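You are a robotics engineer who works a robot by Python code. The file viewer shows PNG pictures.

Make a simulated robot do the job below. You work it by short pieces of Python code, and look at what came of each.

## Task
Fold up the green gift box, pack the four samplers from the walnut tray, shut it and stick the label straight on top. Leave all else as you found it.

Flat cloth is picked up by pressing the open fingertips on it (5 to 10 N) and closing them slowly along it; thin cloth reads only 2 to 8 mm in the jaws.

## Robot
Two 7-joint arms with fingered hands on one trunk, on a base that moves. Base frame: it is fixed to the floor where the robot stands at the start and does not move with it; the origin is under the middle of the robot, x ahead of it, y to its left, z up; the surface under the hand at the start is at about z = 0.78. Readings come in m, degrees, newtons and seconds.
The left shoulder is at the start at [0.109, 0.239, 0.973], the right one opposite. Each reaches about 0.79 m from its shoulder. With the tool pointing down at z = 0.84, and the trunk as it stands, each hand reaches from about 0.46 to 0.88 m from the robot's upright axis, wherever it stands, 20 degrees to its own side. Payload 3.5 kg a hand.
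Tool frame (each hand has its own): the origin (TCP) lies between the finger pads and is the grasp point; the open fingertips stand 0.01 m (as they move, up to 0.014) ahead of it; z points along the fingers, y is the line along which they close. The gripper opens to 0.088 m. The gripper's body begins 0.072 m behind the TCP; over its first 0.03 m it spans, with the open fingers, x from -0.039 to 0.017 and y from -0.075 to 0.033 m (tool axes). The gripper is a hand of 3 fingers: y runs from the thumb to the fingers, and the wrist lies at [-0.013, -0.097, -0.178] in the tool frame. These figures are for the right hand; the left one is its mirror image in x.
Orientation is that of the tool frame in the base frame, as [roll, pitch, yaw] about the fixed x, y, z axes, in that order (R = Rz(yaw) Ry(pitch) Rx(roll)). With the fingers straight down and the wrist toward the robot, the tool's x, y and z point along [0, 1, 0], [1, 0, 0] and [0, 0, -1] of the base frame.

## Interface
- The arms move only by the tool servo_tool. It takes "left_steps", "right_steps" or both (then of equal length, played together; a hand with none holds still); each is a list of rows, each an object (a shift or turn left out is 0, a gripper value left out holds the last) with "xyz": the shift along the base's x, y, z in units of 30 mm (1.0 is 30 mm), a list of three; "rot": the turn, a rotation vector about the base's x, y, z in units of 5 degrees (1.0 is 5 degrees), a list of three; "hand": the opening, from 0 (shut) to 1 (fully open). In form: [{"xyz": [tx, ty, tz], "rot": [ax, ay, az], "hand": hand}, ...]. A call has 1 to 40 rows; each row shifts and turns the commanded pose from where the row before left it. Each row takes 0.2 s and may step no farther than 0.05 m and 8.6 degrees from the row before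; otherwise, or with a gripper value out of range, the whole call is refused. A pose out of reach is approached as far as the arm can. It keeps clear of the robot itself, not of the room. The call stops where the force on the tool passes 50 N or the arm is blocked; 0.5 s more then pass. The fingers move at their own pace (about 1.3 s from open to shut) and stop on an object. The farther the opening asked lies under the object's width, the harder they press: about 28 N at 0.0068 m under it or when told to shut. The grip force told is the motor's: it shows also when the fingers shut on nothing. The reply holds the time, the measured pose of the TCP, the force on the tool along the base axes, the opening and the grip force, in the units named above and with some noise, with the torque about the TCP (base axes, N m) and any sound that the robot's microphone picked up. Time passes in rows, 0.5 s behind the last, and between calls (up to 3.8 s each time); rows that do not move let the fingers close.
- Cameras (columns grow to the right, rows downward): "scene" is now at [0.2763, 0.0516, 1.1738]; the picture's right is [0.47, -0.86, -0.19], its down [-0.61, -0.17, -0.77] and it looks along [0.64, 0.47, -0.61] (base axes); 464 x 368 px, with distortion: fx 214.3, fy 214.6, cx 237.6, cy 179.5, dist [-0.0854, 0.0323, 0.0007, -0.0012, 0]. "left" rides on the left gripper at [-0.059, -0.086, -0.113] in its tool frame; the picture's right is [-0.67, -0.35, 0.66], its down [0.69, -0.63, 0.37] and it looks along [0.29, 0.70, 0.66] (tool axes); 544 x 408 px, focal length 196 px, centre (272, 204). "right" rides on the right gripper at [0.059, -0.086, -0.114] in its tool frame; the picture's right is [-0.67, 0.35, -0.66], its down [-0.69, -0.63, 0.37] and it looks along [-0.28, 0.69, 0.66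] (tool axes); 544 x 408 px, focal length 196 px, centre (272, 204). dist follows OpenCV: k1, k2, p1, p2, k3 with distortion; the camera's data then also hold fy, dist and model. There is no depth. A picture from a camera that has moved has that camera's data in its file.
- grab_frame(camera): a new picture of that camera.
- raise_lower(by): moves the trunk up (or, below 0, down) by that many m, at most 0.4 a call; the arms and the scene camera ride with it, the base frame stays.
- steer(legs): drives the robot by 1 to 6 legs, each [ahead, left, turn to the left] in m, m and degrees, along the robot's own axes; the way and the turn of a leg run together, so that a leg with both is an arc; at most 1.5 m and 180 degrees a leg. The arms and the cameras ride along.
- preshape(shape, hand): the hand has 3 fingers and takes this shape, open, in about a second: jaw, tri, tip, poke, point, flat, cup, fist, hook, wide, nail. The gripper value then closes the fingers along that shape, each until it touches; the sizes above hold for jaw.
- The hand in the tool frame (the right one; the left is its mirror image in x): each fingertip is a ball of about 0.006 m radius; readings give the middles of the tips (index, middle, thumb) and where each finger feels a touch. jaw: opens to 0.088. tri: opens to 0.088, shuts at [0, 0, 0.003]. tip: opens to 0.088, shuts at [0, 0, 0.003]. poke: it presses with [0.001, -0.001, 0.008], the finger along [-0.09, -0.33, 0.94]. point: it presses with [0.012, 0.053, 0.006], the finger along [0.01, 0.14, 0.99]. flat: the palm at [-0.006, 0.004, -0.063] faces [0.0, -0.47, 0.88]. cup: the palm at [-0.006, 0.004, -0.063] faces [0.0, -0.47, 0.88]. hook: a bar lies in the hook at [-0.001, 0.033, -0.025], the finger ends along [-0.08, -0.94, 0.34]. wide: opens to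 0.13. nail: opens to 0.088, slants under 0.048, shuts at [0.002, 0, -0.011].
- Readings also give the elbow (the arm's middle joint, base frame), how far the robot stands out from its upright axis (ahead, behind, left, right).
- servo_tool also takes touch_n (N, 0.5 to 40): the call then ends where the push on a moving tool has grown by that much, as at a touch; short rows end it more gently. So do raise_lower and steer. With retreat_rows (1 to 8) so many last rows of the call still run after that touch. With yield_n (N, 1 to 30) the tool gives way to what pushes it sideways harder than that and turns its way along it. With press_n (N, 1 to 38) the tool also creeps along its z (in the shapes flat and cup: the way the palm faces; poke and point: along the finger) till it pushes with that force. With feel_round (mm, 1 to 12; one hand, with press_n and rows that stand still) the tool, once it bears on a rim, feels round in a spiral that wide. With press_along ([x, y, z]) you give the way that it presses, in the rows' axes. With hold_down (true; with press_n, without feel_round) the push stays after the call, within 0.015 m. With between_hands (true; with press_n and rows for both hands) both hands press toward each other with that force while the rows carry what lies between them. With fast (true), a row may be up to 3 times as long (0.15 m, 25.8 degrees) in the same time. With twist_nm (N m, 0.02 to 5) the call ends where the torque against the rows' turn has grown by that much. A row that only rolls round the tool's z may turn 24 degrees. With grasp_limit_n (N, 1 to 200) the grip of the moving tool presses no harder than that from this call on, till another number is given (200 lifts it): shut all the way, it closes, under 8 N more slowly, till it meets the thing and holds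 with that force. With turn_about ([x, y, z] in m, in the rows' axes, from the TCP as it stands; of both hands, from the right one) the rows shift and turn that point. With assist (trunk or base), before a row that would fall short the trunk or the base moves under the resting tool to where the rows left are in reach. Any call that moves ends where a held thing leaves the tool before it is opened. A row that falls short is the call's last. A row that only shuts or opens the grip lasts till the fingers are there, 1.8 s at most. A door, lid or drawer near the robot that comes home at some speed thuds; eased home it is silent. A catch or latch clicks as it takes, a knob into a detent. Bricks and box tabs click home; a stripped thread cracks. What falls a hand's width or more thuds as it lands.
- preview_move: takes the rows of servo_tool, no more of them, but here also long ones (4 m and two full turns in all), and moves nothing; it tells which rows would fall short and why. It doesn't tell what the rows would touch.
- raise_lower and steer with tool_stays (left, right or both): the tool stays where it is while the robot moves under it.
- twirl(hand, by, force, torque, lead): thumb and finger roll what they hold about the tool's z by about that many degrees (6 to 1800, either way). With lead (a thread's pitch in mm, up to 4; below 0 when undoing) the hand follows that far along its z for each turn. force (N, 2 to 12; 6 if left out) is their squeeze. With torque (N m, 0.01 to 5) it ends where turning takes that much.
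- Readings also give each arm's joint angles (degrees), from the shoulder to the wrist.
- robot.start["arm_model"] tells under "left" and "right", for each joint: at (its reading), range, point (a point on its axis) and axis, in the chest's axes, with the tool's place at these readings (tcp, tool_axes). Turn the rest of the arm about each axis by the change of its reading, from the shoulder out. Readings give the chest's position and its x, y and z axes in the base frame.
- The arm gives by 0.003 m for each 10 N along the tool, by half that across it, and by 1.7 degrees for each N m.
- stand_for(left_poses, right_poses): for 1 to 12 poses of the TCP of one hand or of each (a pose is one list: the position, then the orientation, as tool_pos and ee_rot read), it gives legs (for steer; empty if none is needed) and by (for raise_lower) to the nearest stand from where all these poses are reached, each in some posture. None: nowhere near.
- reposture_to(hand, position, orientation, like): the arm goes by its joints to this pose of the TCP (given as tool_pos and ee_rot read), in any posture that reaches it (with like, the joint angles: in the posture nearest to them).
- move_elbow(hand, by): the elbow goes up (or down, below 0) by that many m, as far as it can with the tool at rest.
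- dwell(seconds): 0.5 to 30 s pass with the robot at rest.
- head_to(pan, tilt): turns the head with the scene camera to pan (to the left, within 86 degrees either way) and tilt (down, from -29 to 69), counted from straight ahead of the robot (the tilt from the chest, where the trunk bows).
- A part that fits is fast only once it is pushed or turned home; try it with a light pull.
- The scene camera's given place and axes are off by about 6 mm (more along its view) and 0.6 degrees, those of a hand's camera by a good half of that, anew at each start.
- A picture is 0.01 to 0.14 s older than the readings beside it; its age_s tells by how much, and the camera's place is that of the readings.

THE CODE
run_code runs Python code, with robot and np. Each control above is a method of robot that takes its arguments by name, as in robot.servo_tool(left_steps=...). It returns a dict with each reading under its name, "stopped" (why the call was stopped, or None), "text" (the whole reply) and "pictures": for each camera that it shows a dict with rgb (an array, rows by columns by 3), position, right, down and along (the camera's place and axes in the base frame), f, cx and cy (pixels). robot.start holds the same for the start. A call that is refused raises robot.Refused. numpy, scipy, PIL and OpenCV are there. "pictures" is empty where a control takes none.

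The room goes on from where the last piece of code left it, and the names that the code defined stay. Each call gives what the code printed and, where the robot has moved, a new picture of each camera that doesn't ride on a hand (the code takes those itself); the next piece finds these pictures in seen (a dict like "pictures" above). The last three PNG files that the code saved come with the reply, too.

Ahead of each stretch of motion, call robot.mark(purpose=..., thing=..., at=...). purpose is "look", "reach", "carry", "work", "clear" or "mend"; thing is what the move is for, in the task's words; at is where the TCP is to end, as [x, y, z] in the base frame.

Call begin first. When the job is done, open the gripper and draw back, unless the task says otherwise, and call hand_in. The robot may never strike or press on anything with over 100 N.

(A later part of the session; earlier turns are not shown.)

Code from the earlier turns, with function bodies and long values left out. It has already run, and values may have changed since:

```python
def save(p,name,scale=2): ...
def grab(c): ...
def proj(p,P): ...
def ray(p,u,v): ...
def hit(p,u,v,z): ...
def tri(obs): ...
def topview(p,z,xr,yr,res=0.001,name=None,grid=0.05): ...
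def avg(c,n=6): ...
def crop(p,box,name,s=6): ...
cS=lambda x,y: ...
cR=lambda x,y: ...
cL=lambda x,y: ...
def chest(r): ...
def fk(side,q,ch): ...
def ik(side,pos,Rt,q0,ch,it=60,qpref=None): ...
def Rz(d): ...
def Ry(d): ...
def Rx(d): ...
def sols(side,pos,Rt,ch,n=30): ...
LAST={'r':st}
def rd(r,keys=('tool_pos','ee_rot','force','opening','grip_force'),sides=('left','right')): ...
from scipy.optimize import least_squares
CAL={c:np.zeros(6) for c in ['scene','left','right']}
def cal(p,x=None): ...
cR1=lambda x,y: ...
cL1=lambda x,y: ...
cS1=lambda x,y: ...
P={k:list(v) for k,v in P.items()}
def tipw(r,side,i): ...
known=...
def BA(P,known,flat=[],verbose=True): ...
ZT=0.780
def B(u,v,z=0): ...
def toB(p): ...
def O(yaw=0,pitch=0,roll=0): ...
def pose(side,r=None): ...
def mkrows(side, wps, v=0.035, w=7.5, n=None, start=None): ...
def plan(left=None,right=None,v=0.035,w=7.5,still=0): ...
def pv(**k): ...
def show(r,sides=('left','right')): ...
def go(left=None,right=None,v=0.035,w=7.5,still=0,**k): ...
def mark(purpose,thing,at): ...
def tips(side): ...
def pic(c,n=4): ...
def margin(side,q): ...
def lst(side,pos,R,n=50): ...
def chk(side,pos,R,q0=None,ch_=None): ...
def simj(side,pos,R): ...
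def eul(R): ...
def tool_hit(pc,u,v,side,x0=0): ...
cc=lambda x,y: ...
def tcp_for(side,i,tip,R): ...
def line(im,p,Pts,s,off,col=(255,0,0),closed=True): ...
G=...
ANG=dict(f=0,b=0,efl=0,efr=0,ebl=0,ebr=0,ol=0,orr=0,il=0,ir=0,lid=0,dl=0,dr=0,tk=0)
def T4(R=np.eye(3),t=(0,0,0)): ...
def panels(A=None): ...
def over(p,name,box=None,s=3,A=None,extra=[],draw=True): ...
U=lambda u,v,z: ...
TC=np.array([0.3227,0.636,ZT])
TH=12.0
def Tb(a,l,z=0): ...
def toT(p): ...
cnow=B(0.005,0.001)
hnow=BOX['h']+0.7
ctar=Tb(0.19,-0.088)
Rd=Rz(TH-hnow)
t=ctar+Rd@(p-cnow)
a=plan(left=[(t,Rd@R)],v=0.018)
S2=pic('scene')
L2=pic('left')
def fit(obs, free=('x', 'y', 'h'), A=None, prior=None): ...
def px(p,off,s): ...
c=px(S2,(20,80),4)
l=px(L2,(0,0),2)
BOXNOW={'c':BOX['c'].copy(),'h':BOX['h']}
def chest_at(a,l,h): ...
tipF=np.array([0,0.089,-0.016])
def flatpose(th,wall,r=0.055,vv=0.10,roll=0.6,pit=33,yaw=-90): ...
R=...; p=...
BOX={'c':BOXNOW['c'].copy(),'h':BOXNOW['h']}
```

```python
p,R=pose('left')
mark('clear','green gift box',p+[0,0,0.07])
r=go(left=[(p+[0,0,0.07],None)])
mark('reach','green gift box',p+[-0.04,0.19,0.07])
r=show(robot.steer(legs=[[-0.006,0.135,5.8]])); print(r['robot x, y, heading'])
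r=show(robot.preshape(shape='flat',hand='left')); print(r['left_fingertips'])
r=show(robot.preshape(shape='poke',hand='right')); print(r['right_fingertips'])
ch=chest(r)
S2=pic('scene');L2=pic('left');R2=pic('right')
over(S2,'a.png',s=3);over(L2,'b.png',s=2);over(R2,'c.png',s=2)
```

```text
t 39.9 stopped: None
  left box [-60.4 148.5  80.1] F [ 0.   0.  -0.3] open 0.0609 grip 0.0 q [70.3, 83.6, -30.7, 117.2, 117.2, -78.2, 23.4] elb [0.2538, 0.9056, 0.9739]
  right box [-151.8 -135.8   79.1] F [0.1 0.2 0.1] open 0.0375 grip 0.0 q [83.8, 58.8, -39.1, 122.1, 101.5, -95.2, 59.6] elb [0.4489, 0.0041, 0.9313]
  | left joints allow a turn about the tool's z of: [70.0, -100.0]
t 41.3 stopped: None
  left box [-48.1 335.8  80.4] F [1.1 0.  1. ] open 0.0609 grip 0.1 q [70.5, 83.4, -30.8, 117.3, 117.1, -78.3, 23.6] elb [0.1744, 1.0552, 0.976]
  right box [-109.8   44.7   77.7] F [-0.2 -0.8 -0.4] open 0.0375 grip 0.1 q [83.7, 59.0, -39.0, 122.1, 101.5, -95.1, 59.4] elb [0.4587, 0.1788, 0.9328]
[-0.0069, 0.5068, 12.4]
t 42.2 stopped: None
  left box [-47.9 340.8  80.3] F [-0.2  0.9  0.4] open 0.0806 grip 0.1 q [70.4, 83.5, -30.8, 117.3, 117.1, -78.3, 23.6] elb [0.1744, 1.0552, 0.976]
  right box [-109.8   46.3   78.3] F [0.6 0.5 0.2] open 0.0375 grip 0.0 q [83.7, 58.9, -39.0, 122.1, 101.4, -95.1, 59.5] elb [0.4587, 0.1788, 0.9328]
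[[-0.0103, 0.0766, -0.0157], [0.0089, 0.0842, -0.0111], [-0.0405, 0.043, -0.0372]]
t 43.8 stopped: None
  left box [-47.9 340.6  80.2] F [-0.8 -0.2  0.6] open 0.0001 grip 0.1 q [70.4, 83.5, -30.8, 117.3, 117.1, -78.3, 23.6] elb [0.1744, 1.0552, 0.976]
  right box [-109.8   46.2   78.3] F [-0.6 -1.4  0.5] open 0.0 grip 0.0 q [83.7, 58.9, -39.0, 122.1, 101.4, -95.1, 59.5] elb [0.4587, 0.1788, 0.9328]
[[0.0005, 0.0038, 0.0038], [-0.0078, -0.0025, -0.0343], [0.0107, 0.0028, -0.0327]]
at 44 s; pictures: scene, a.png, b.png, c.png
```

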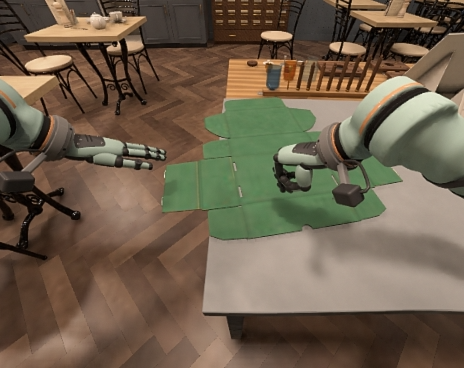

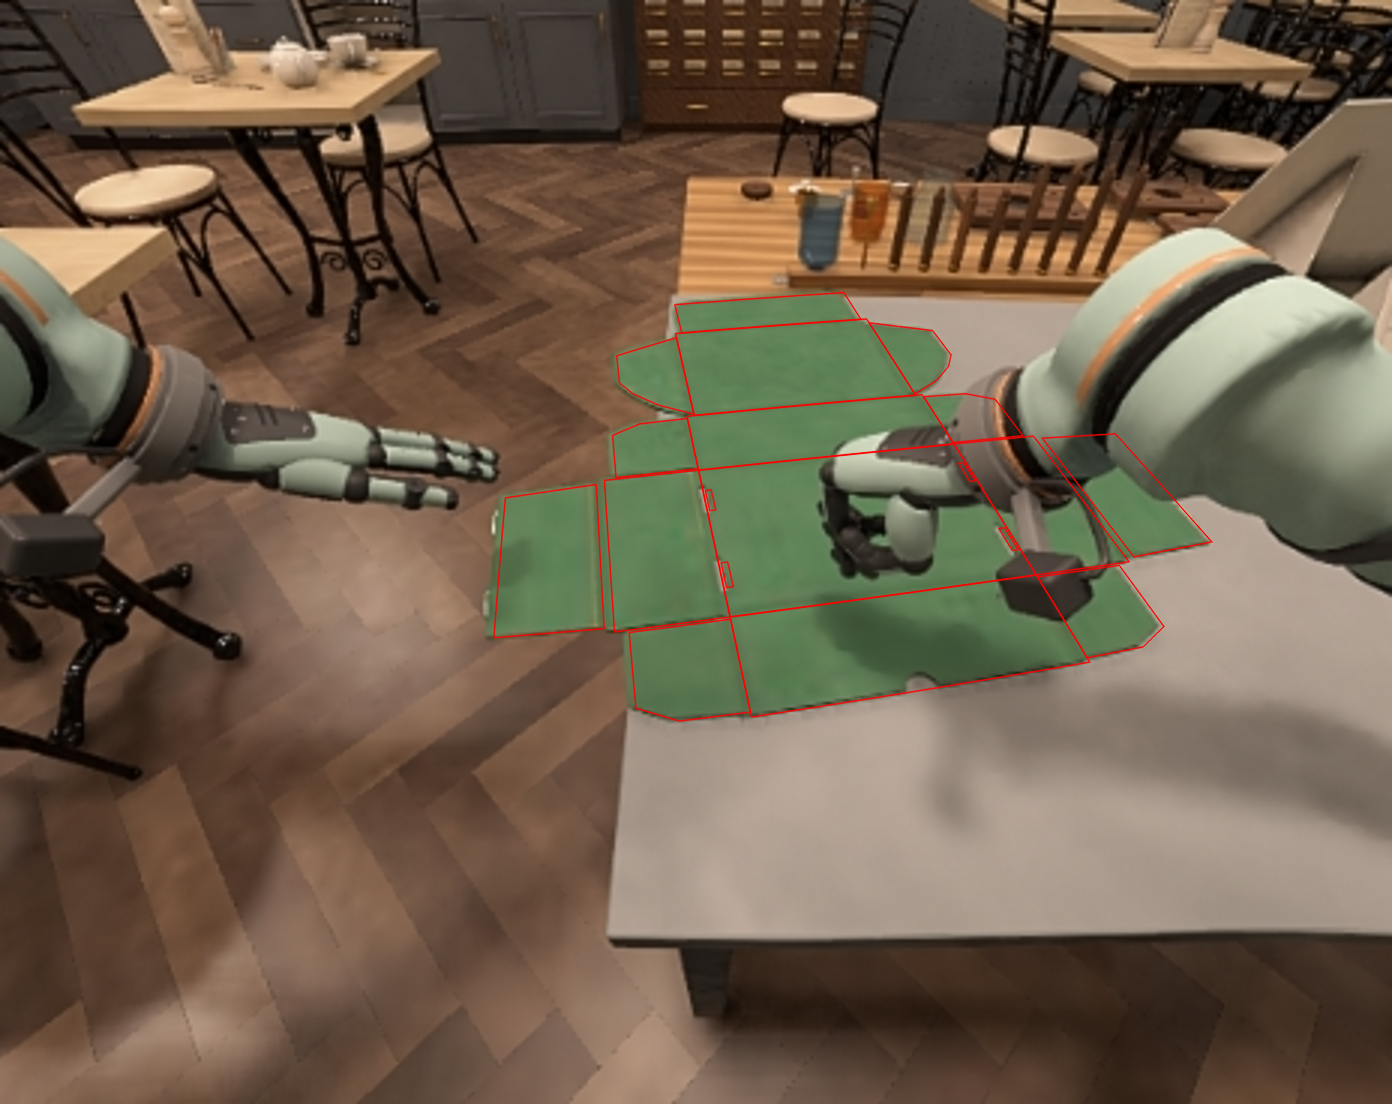

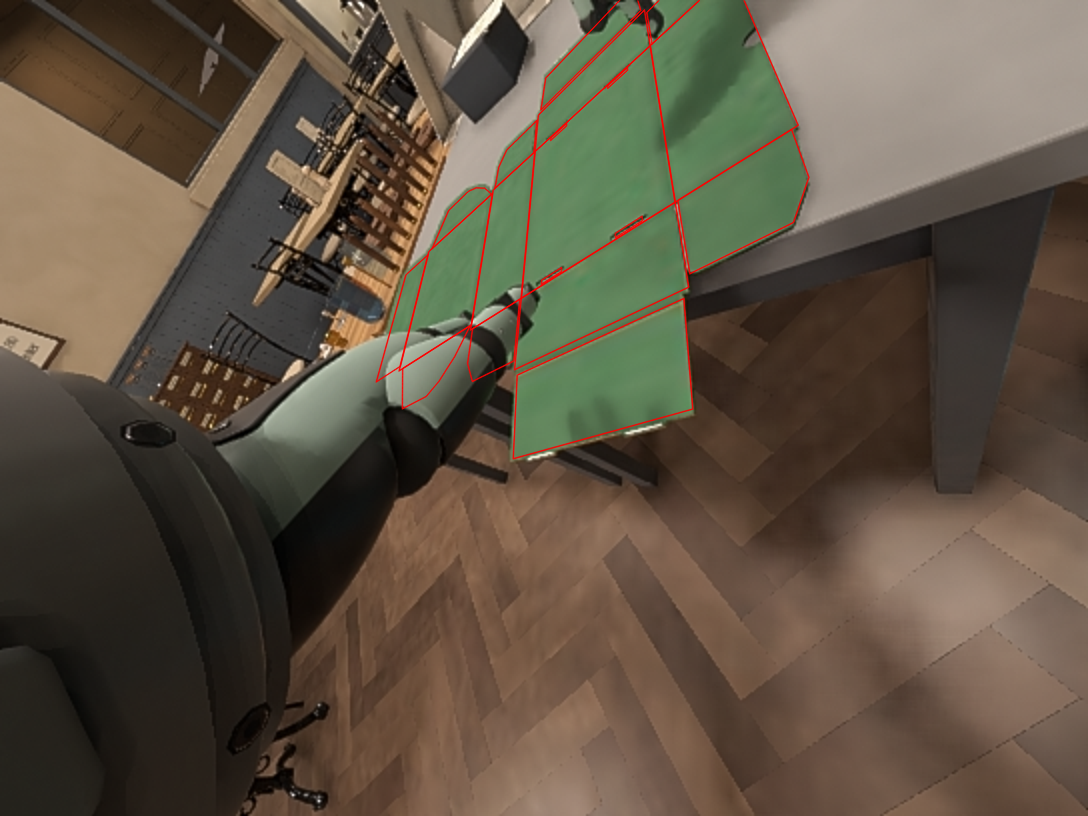

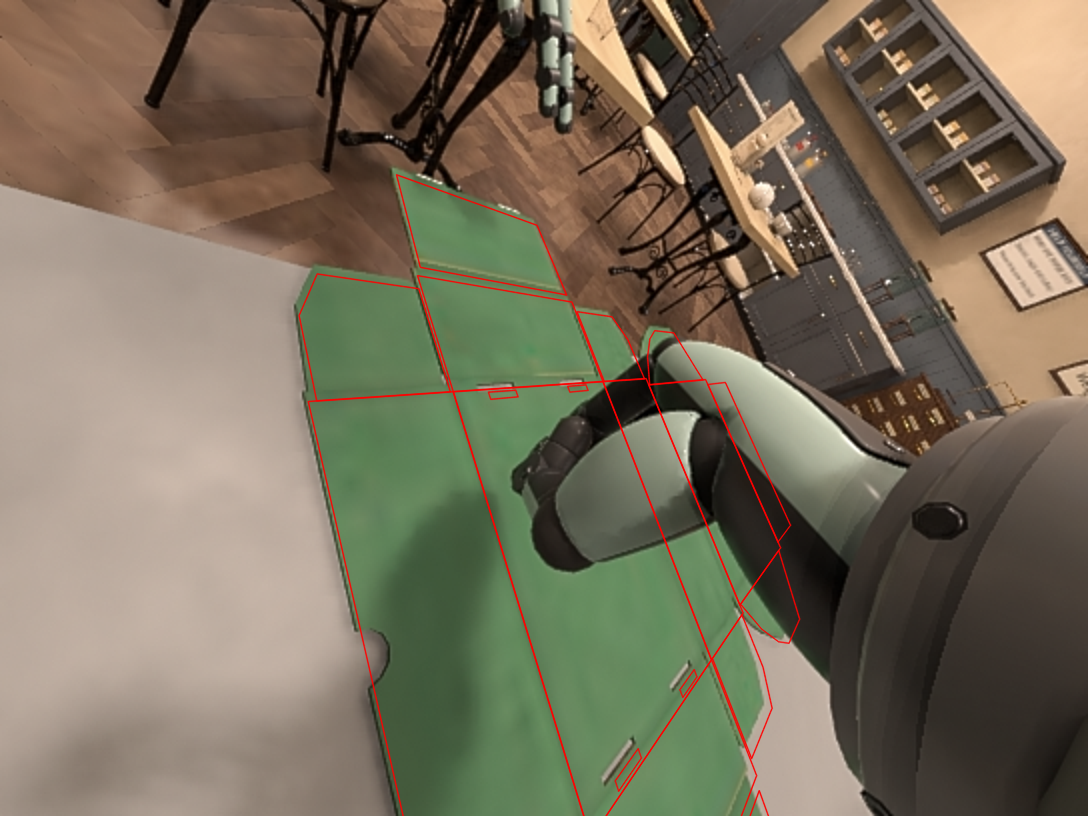

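```python
over(R2,'a.png',(130,70,400,408),4,draw=False);over(L2,'b.png',(230,0,430,250),5,draw=False);over(S2,'c.png',(140,85,420,255),5,draw=False)
```

```text
at 44 s; pictures: a.png, b.png, c.png
```

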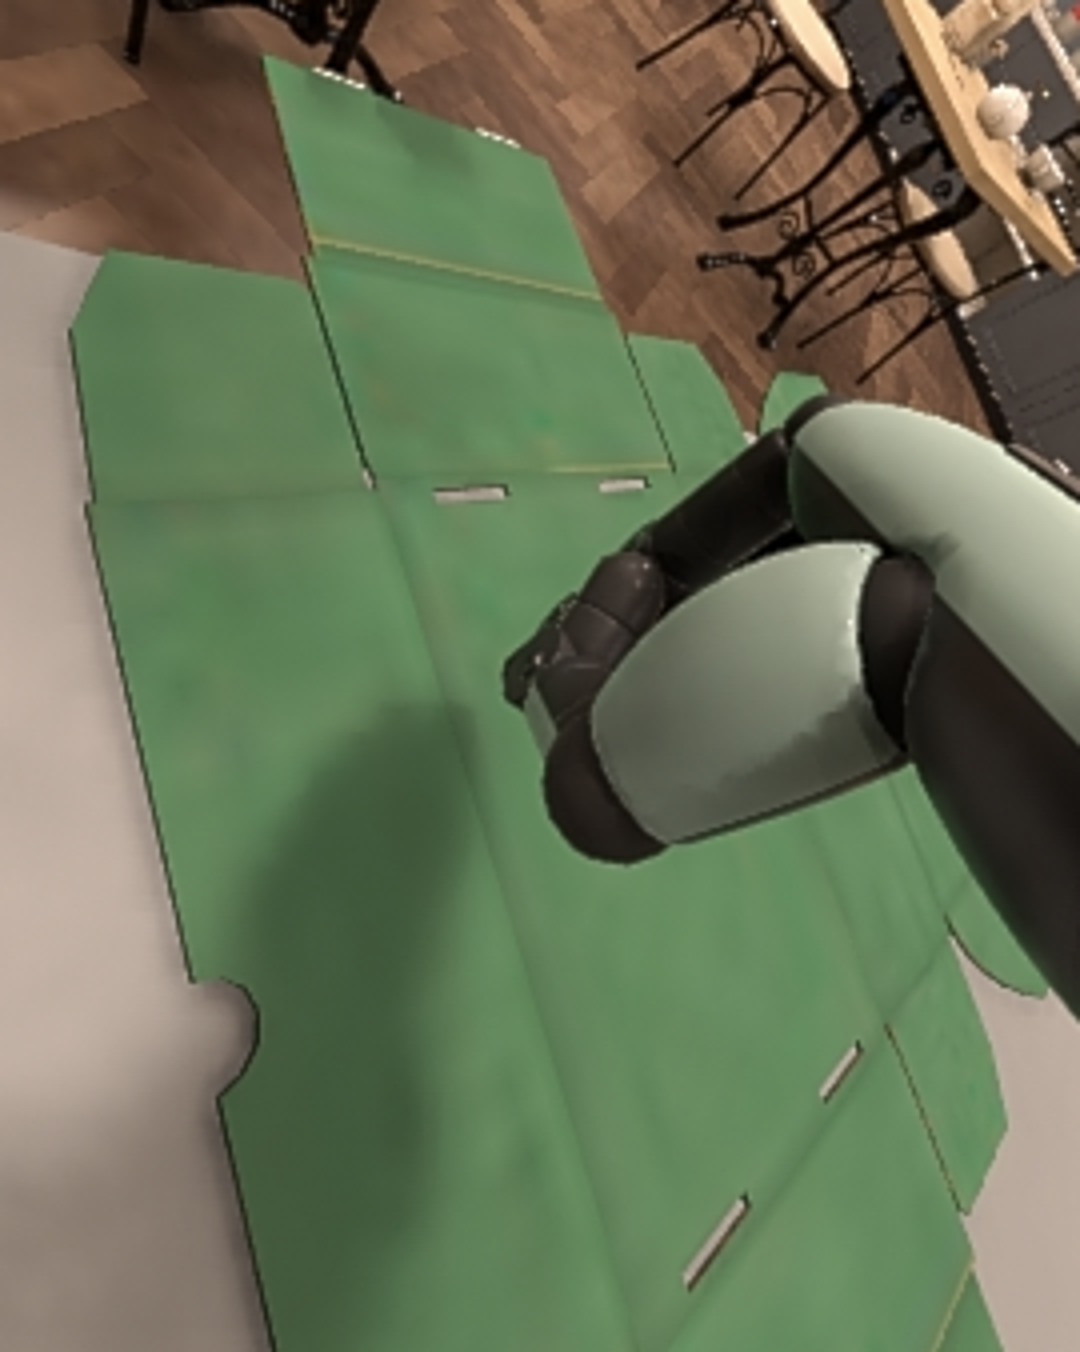

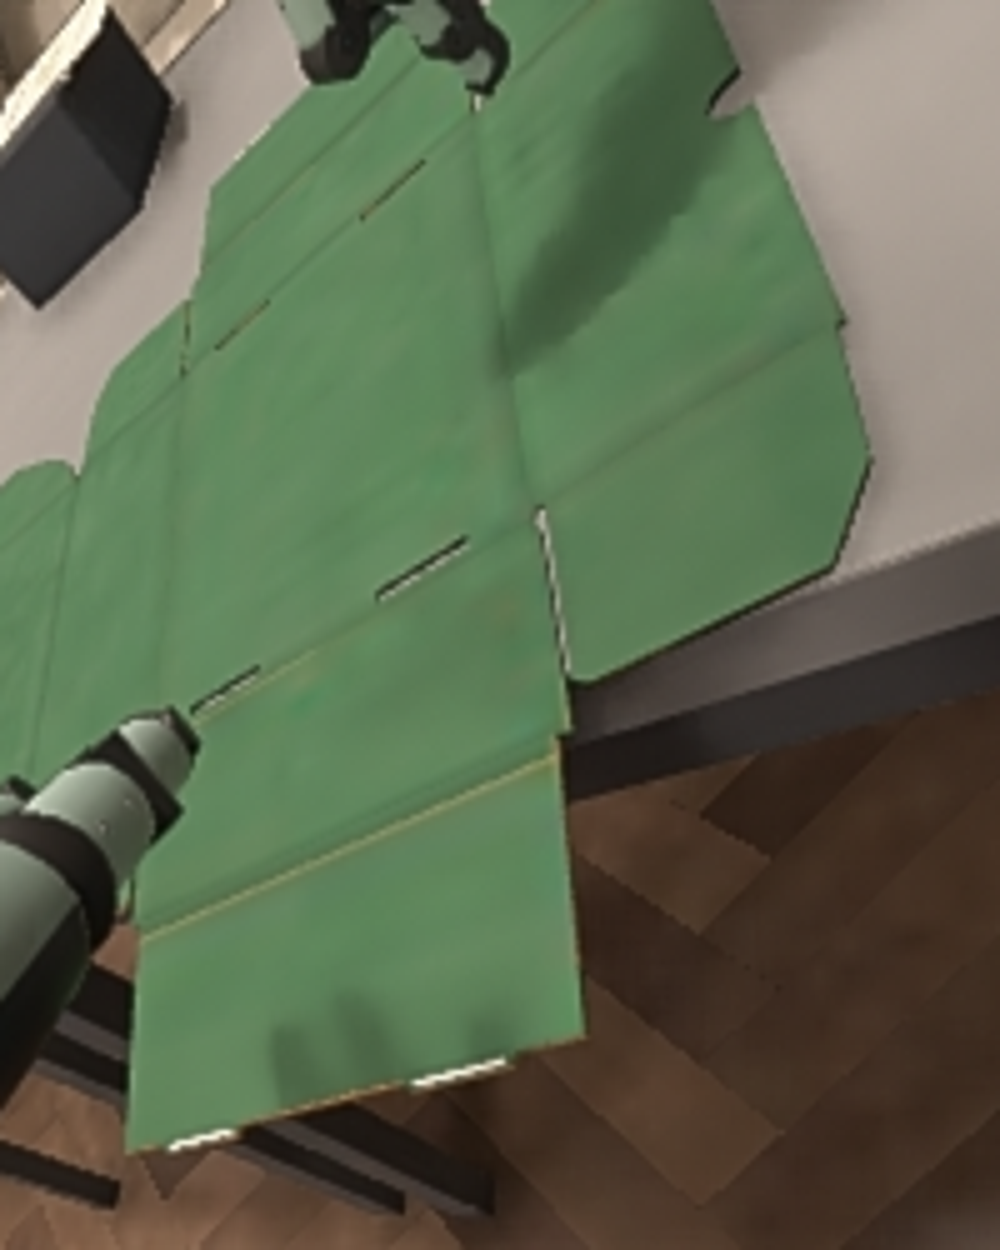

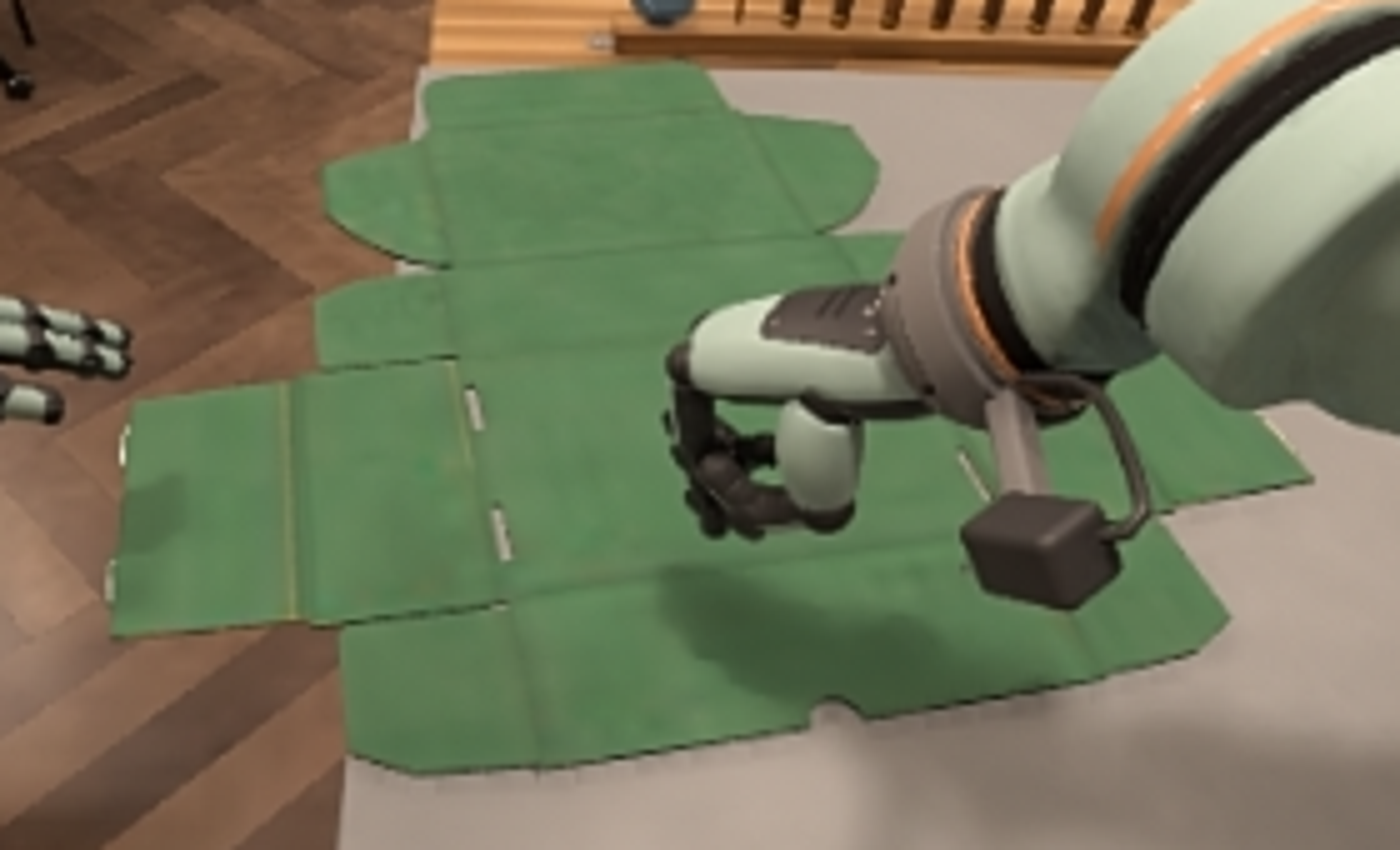

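```python
r_=px(R2,(130,70),4); l_=px(L2,(230,0),5); s_=px(S2,(140,85),5)
P2={'2f2':[r_(88,504),l_(845,322),s_(540,767)],
'2base1':[r_(373,487),l_(540,508),s_(508,604)],
'2base2':[r_(674,470),s_(458,357)],
'2base3':[r_(886,1026),l_(183,375)],
'2il1':[r_(264,58),l_(584,1035),s_(111,636)],
'2il2':[r_(545,160),l_(126,1152),s_(133,403)],
'2ol1':[r_(303,257),l_(570,732),s_(312,626)],
'2ear':[r_(106,251),l_(834,567),s_(350,752)],
'2ear2':[r_(72,331),l_(872,460),s_(415,773)],
'2notchL':[r_(193,980),l_(755,104),s_(808,722)],
'2notchR':[r_(220,1098),l_(738,70),s_(866,719)],
'2slotLF':[r_(470,494),l_(422,571),s_(502,533)],
'2slotLB':[r_(623,485),l_(226,691),s_(475,408)],
'2slotRF':[r_(716,1243),l_(393,190),s_(975,477)],
'2slotRB':[r_(841,1072),l_(243,325)],
'2earB':[r_(697,343),s_(315,298)],
'2flap':[r_(820,376),s_(324,164)],
}
P.update(P2)
P['table FL']=P['table FL'][:3]+[(S2,609/3-.5,935/3-.5)]
P['stand FL foot']=P['stand FL foot'][:3]+[l_(143,205)]
def BA(P,known,flatz={},verbose=True):
    names=list(P); X0=np.array([tri([(cal(p),u,v) for p,u,v in P[k]])[0] for k in names])
    cams=['scene','left','right']
    sig={'scene':[.004,.004,.008,.008,.008,.008],'left':[.0025,.0025,.004,.005,.005,.005],'right':[.0025,.0025,.004,.005,.005,.005]}
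    pics={id(p):p for k in names for p,u,v in P[k]}; ids=list(pics)
    def res(x):
        C={c:x[6*i:6*i+6] for i,c in enumerate(cams)}; E=x[18:18+6*len(ids)].reshape(-1,6); X=x[18+6*len(ids):].reshape(-1,3); out=[]
        cache={i:cal(pics[i],C[pics[i]['cam']]+E[j]) for j,i in enumerate(ids)}
        for k,Xk in zip(names,X):
            for p,u,v in P[k]: out+=list((proj(cache[id(p)],Xk)-[u,v])/0.5)
            if k in flatz: out.append((Xk[2]-flatz[k])/0.001)
        for (p,u,v),Xk in known: out+=list((proj(cal(p,C[p['cam']]),Xk)-[u,v])/1.0)
        for c in cams: out+=list(C[c]/sig[c])
        out+=list((E/[.0008,.0008,.0008,.0015,.0015,.0015]).ravel())
        return np.array(out)
    s=least_squares(res,np.r_[np.concatenate([CAL[c] for c in cams]),np.zeros(6*len(ids)),X0.ravel()],loss='soft_l1',x_scale=0.003,max_nfev=15)
    for i,c in enumerate(cams): CAL[c]=s.x[6*i:6*i+6]; print(c,CAL[c][:3]*1000,np.degrees(CAL[c][3:]))
    X=dict(zip(names,s.x[18+6*len(ids):].reshape(-1,3)))
    for (p,u,v),Xk in known: print(proj(cal(p),Xk)-[u,v])
    return X
flatz={k:0.7828 for k in P if not any(w in k for w in ['table','stand','label'])}
X=BA(P,known,flatz)
# blank frame from the four slots
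sl=np.array([X[k] for k in ['2slotLF','2slotLB','2slotRF','2slotRB']]); c=sl.mean(0); dv=(sl[0]+sl[1]-sl[2]-sl[3])
BOX={'c':np.array([c[0],c[1],ZT]),'h':float(np.degrees(np.arctan2(-dv[0],dv[1])))}; print(BOX,toT(BOX['c']))
for k in P2: print(k,np.round(toB(X[k])*1000,1),np.round([np.linalg.norm(proj(cal(p),X[k])-[u,v]) for p,u,v in P[k]],1))
for k in P:
    if k not in flatz: print(k,X[k],toT(X[k]))
```

```text
scene [-6.0144  3.8817  0.6498] [-0.1308  0.1119  0.025 ]
left [-4.3449 -1.4268  2.8911] [-0.1497 -0.4261 -0.2035]
right [ 0.9032 -3.6791  1.0013] [-0.3141  0.0536 -0.1004]
[-0.1545  0.4648]
[-0.6092 -0.7205]
[-0.1009  0.5564]
[-0.1426 -0.8373]
{'c': array([0.6419, 0.5384, 0.78  ]), 'h': 21.227893124411537} [ 0.2919 -0.1619  0.    ]
2f2 [-153.1  117.8    2.5] [1.5 0.6 0.4]
2base1 [-77.3 118.    3. ] [1.1 0.5 0.4]
2base2 [ 78.  118.6   3.1] [1.1 0.7]
2base3 [  78.  -117.7    2.8] [1.4 1. ]
2il1 [-68.9 281.8   2.7] [0.8 0.4 0.6]
2il2 [ 70.3 281.6   3.4] [1.  1.  0.3]
2ol1 [-76.  199.9   2.1] [1.5 0.6 0.5]
2ear [-135.9  189.     2.9] [1.3 0.5 0.7]
2ear2 [-148.2  164.2    2.4] [1.3 0.5 0.5]
2notchL [-153.6   11.6    3.2] [2.  0.8 1.2]
2notchR [-153.5  -11.3    2.6] [2.  0.8 0.5]
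2slotLF [-40.  114.1   2.7] [1.6 0.8 0.5]
2slotLB [ 40.  113.8   2.9] [1.1 0.7 0.4]
2slotRF [ -40.3 -114.2    2.6] [1.6 1.  0.1]
2slotRB [  40.3 -113.7    3. ] [1.4 0.9]
2earB [139.3 188.9   3.2] [0.7 0.4]
2flap [272.5 178.1   3.3] [0.8 0.8]
stand FL foot [0.8958 0.2538 0.7843] [ 0.4812 -0.493   0.0043]
label FL [0.8705 0.2282 0.8544] [ 0.4511 -0.5128  0.0744]
label FR [0.8846 0.1533 0.8558] [ 0.4492 -0.589   0.0758]
label BL [0.9811 0.2516 0.8557] [ 0.5641 -0.5129  0.0757]
table FL [0.3216 0.6379 0.7789] [-0.0007  0.0021 -0.0011]
table BL [0.9809 0.7772 0.7798] [ 0.6731  0.0013 -0.0002]
at 44 s; pictures: none, as the robot has not moved
```

```python
G.update(hf=0.0755,hb=0.0765,t=0.0028,ho=0.0815,st=0.007,hi=0.0752,lid=0.151)
S2,L2,R2=cal(S2),cal(L2),cal(R2)
Rr=O(15,0); Rl=O(-85,-18)
tr=tcp_for('right',0,B(0.092,-0.203,0.007),Rr); tl=tcp_for('left',0,B(0.090,0.222,-0.003),Rl)
print(chk('right',tr,Rr),chk('left',tl,Rl))
up=np.array([0,0,1.])
a=plan(left=[(tl+up*0.06+U(-0.01,0,0),Rl),(tl+up*0.014,None)],right=[(tr+up*0.06+U(-0.02,0.01,0),Rr),(tr+up*0.014,None)])
pr=robot.preview_move(**a);print(pr['text'])
if 'every row is in reach' in pr['text']:
    mark('reach','green gift box',tr)
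    r=show(robot.servo_tool(**a)); print(tips('left'),tips('right'))
    S2=pic('scene');L2=pic('left');R2=pic('right')
    over(S2,'a.png',s=3);over(L2,'b.png',s=2);over(R2,'c.png',s=2)
```

```text
q [ 86  56 -43  58  98 -74  13] m 56 err 0.000 elb [-0.29 -0.25  0.15] q [  91   47  -45   59  120 -108  -14] m 44 err 0.000 elb [-0.14  0.49  0.15]
every row is in reach
left fingertips at the last pose, as now bent (base frame): [[0.644, 0.778, 0.792], [0.663, 0.781, 0.785], [0.61, 0.791, 0.819]]
right fingertips at the last pose, as now bent (base frame): [[0.799, 0.383, 0.801], [0.799, 0.372, 0.84], [0.793, 0.39, 0.837]]
t 47.2 stopped: None
  left box [ 91.7 306.1  16.2] F [ 0.1 -0.8  0. ] open 0.0001 grip 0.0 q [92.7, 49.2, -46.6, 61.2, 122.8, -108.9, -11.5] elb [0.3286, 0.9484, 0.9453]
  right box [  88.2 -203.6   26. ] F [ 0.   0.1 -0.4] open 0.0 grip 0.1 q [83.5, 53.8, -32.6, 60.6, 93.5, -82.1, 16.1] elb [0.4646, 0.2033, 0.9219]
  | left joints allow a turn about the tool's z of: [30.0, -170.0]
  | right joints allow a turn about the tool's z of: [100.0, -30.0]
[[ 89.6 221.5  11.2]
 [108.2 217.2   3.5]
 [ 63.1 247.2  38.4]] [[  87.8 -201.7   23.6]
 [  87.1 -212.5   65.3]
 [  84.1 -199.1   61.5]]
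at 47 s; pictures: scene, a.png, b.png, c.png
```

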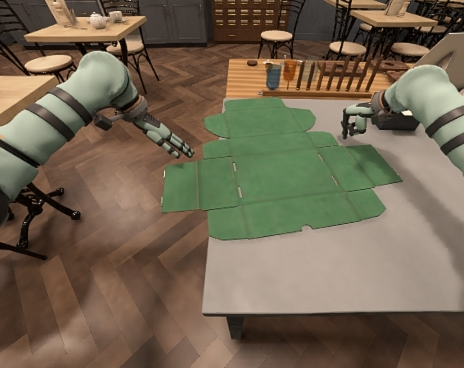

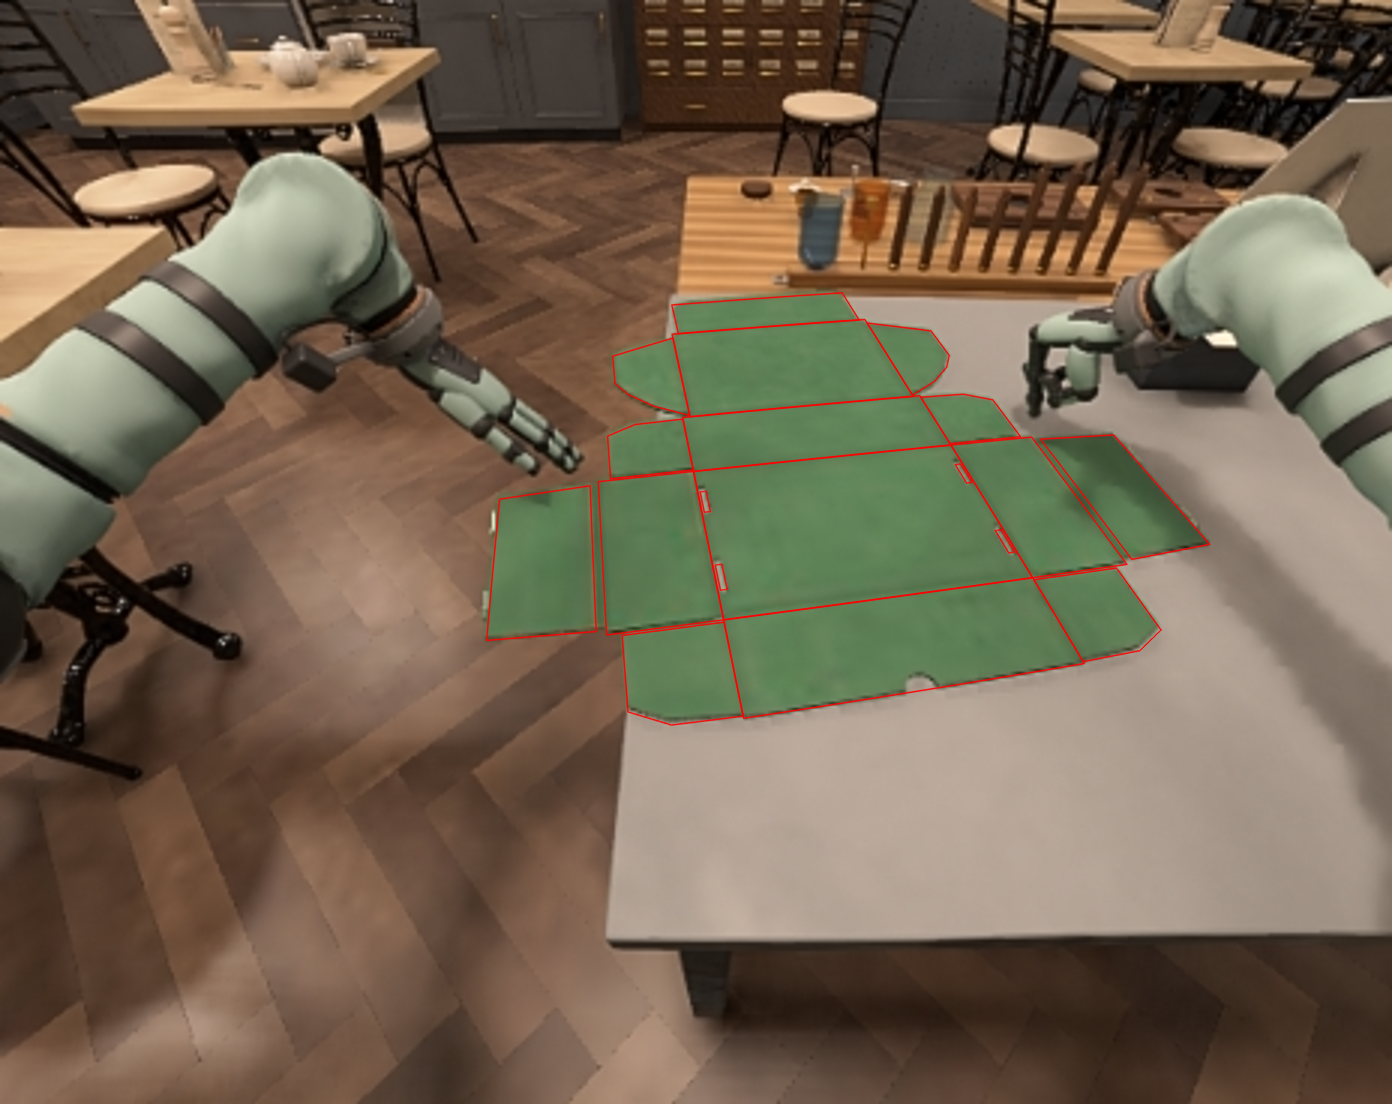

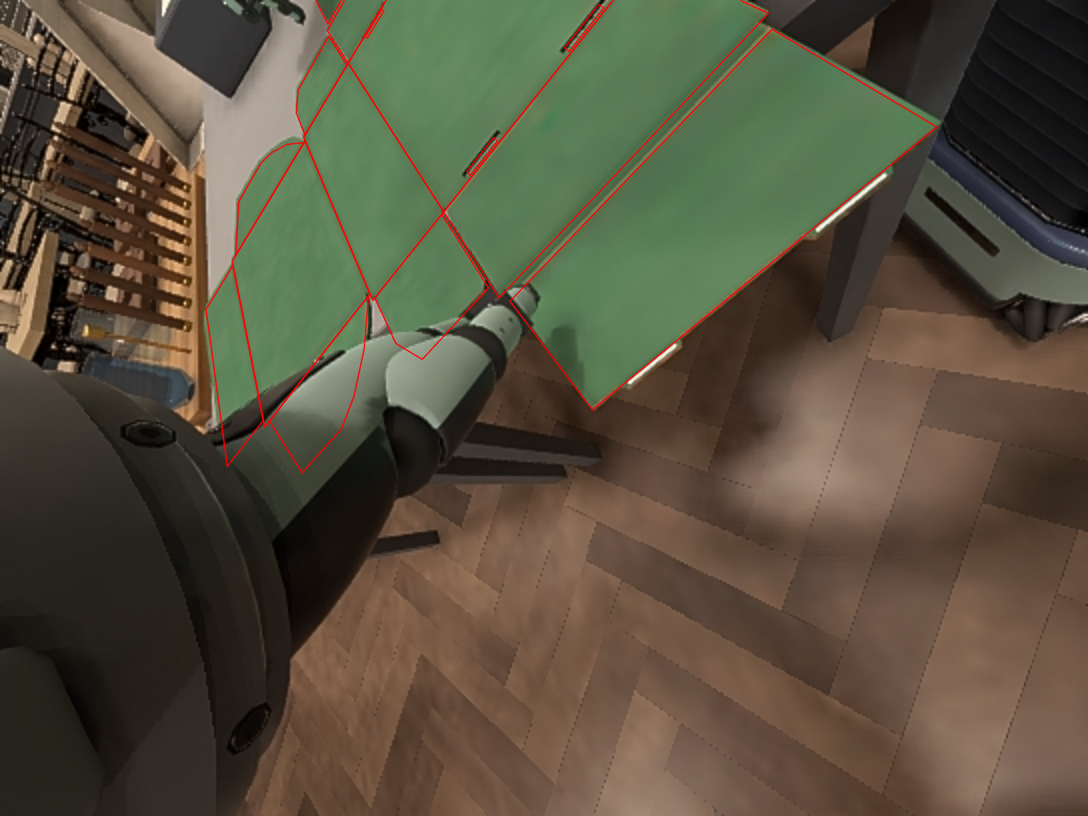

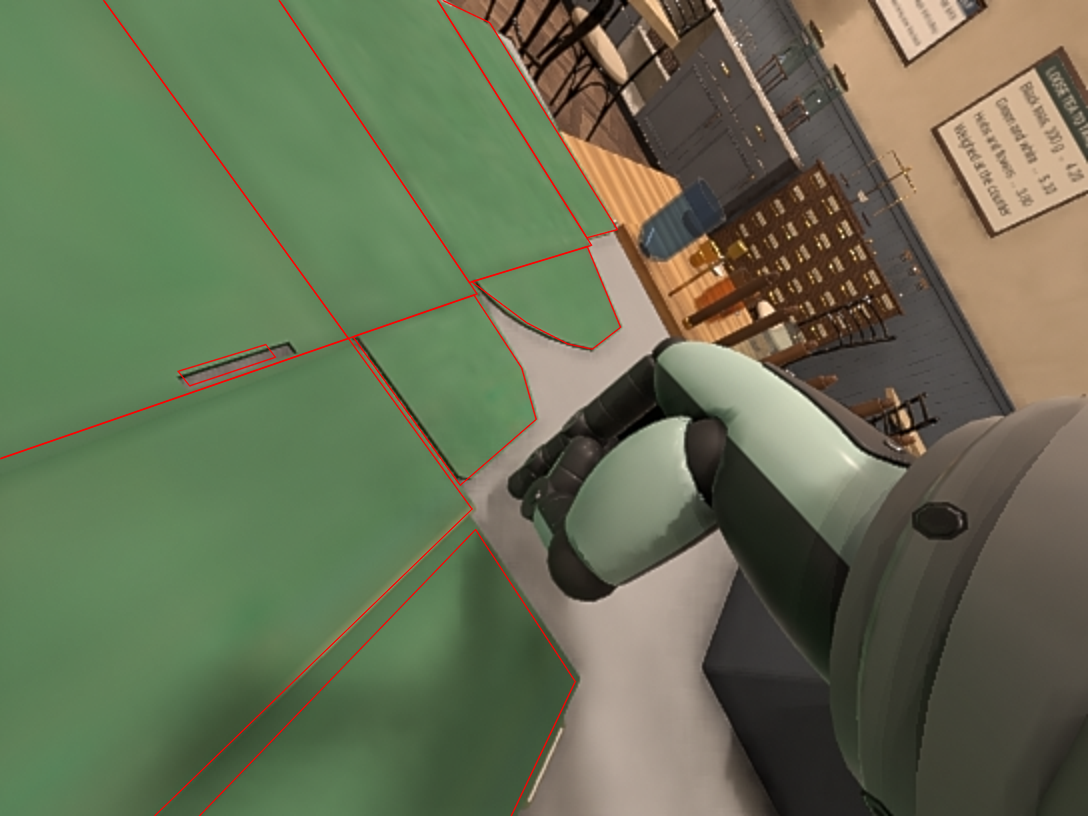

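```python
tr=tcp_for('right',0,B(0.089,-0.200,0.004),Rr); tl=tcp_for('left',0,B(0.087,0.220,-0.006),Rl)
mark('reach','green gift box',tr)
r=go(left=[(tl,None)],right=[(tr,None)],v=0.003,touch_n=2); print(tips('left'),tips('right'))
ok=r['stopped'] is not None and tips('right')[0][2]<8.5
if ok:
    BOX0={'c':BOX['c'].copy(),'h':BOX['h']}
    zl=tips('left')[0][2]/1000; zr=pose('right')[0][2]
    W=[[],[]]
    ctar=Tb(0.19,-0.088)
    for a_ in [0,0.25,0.5,0.75,1.0]:
        BOX={'c':BOX0['c']*(1-a_)+ctar*a_,'h':BOX0['h']*(1-a_)+TH*a_}
        t=tcp_for('right',0,B(0.083,-0.194,0.007),Rr); t[2]=zr-0.0003
        W[1].append((t,None,None,0.004 if a_==0 else 0.012))
        W[0].append((tcp_for('left',0,B(0.0805,0.220,-0.004),O(-85,-18)),O(-85,-18),None,0.004 if a_==0 else 0.012))
    nl=[mkrows('left',W[0][:1],n=2),]
    rowsL=[];rowsR=[];sl=pose('left');sr=pose('right')
    for i in range(5):
        n=2 if i==0 else 3
        rowsL+=mkrows('left',[W[0][i]],n=n,start=sl); sl=(W[0][i][0],W[0][i][1])
        rowsR+=mkrows('right',[W[1][i]],n=n,start=sr); sr=(W[1][i][0],sr[1])
    mark('carry','green gift box',sr[0])
    r=show(robot.servo_tool(left_steps=rowsL,right_steps=rowsR)); print(tips('left'),tips('right'))
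    S2=pic('scene');L2=pic('left');R2=pic('right')
    over(S2,'a.png',s=3);over(L2,'b.png',s=2);over(R2,'c.png',s=2)
```

```text
t 49.3 stopped: stopped in row 7 (right hand): the force on the tool changed by as much as was asked; the commanded pose now lies on the row's line, as far along as the tool got
  left box [ 89.3 305.7   2.6] F [ 0.5 -0.4 -0.3] open 0.0001 grip 0.0 q [90.8, 49.2, -46.4, 62.5, 121.2, -107.0, -12.1] elb [0.3273, 0.9477, 0.9352]
  right box [  88.4 -202.     9.5] F [ 1.3 -0.3  0.5] open 0.0 grip 0.1 q [81.7, 53.2, -32.7, 61.0, 92.1, -80.0, 15.4] elb [0.4634, 0.2, 0.9118]
  | right_touch: [[0.0034, 0.003, 0.0093], -, -]
  | left joints allow a turn about the tool's z of: [30.0, -170.0]
  | right joints allow a turn about the tool's z of: [100.0, -30.0]
  | stopped in row 7 (right hand): the force on the tool changed by as much as was asked; the commanded pose now lies on the row's line, as far along as the tool got
[[ 87.2 221.1  -2.4]
 [105.8 216.7 -10.1]
 [ 60.6 246.7  24.8]] [[  88.1 -200.1    7.4]
 [  87.2 -210.8   48.8]
 [  84.2 -197.5   45. ]]
t 52.8 stopped: None
  left box [ 81.  304.1   1. ] F [ 0.6 -0.4  0.1] open 0.0001 grip 0.1 q [80.9, 63.3, -42.3, 80.4, 128.8, -109.2, -17.3] elb [0.2626, 1.0055, 0.9357]
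  right box [  82.2 -195.     9.3] F [1.2 0.8 1.1] open 0.0 grip 0.0 q [67.1, 68.4, -33.2, 107.9, 88.9, -82.9, 50.0] elb [0.4142, 0.1201, 0.9084]
  | right_touch: [[0.0038, 0.0025, 0.0083], -, -]
  | left joints allow a turn about the tool's z of: [50.0, -140.0]
  | right joints allow a turn about the tool's z of: [80.0, -110.0]
[[ 78.9 219.5  -4.5]
 [ 97.5 215.2 -12.1]
 [ 52.2 245.   22.7]] [[  81.6 -193.2    7.2]
 [  82.5 -203.9   48.6]
 [  77.4 -191.2   44.8]]
at 53 s; pictures: scene, a.png, b.png, c.png
```

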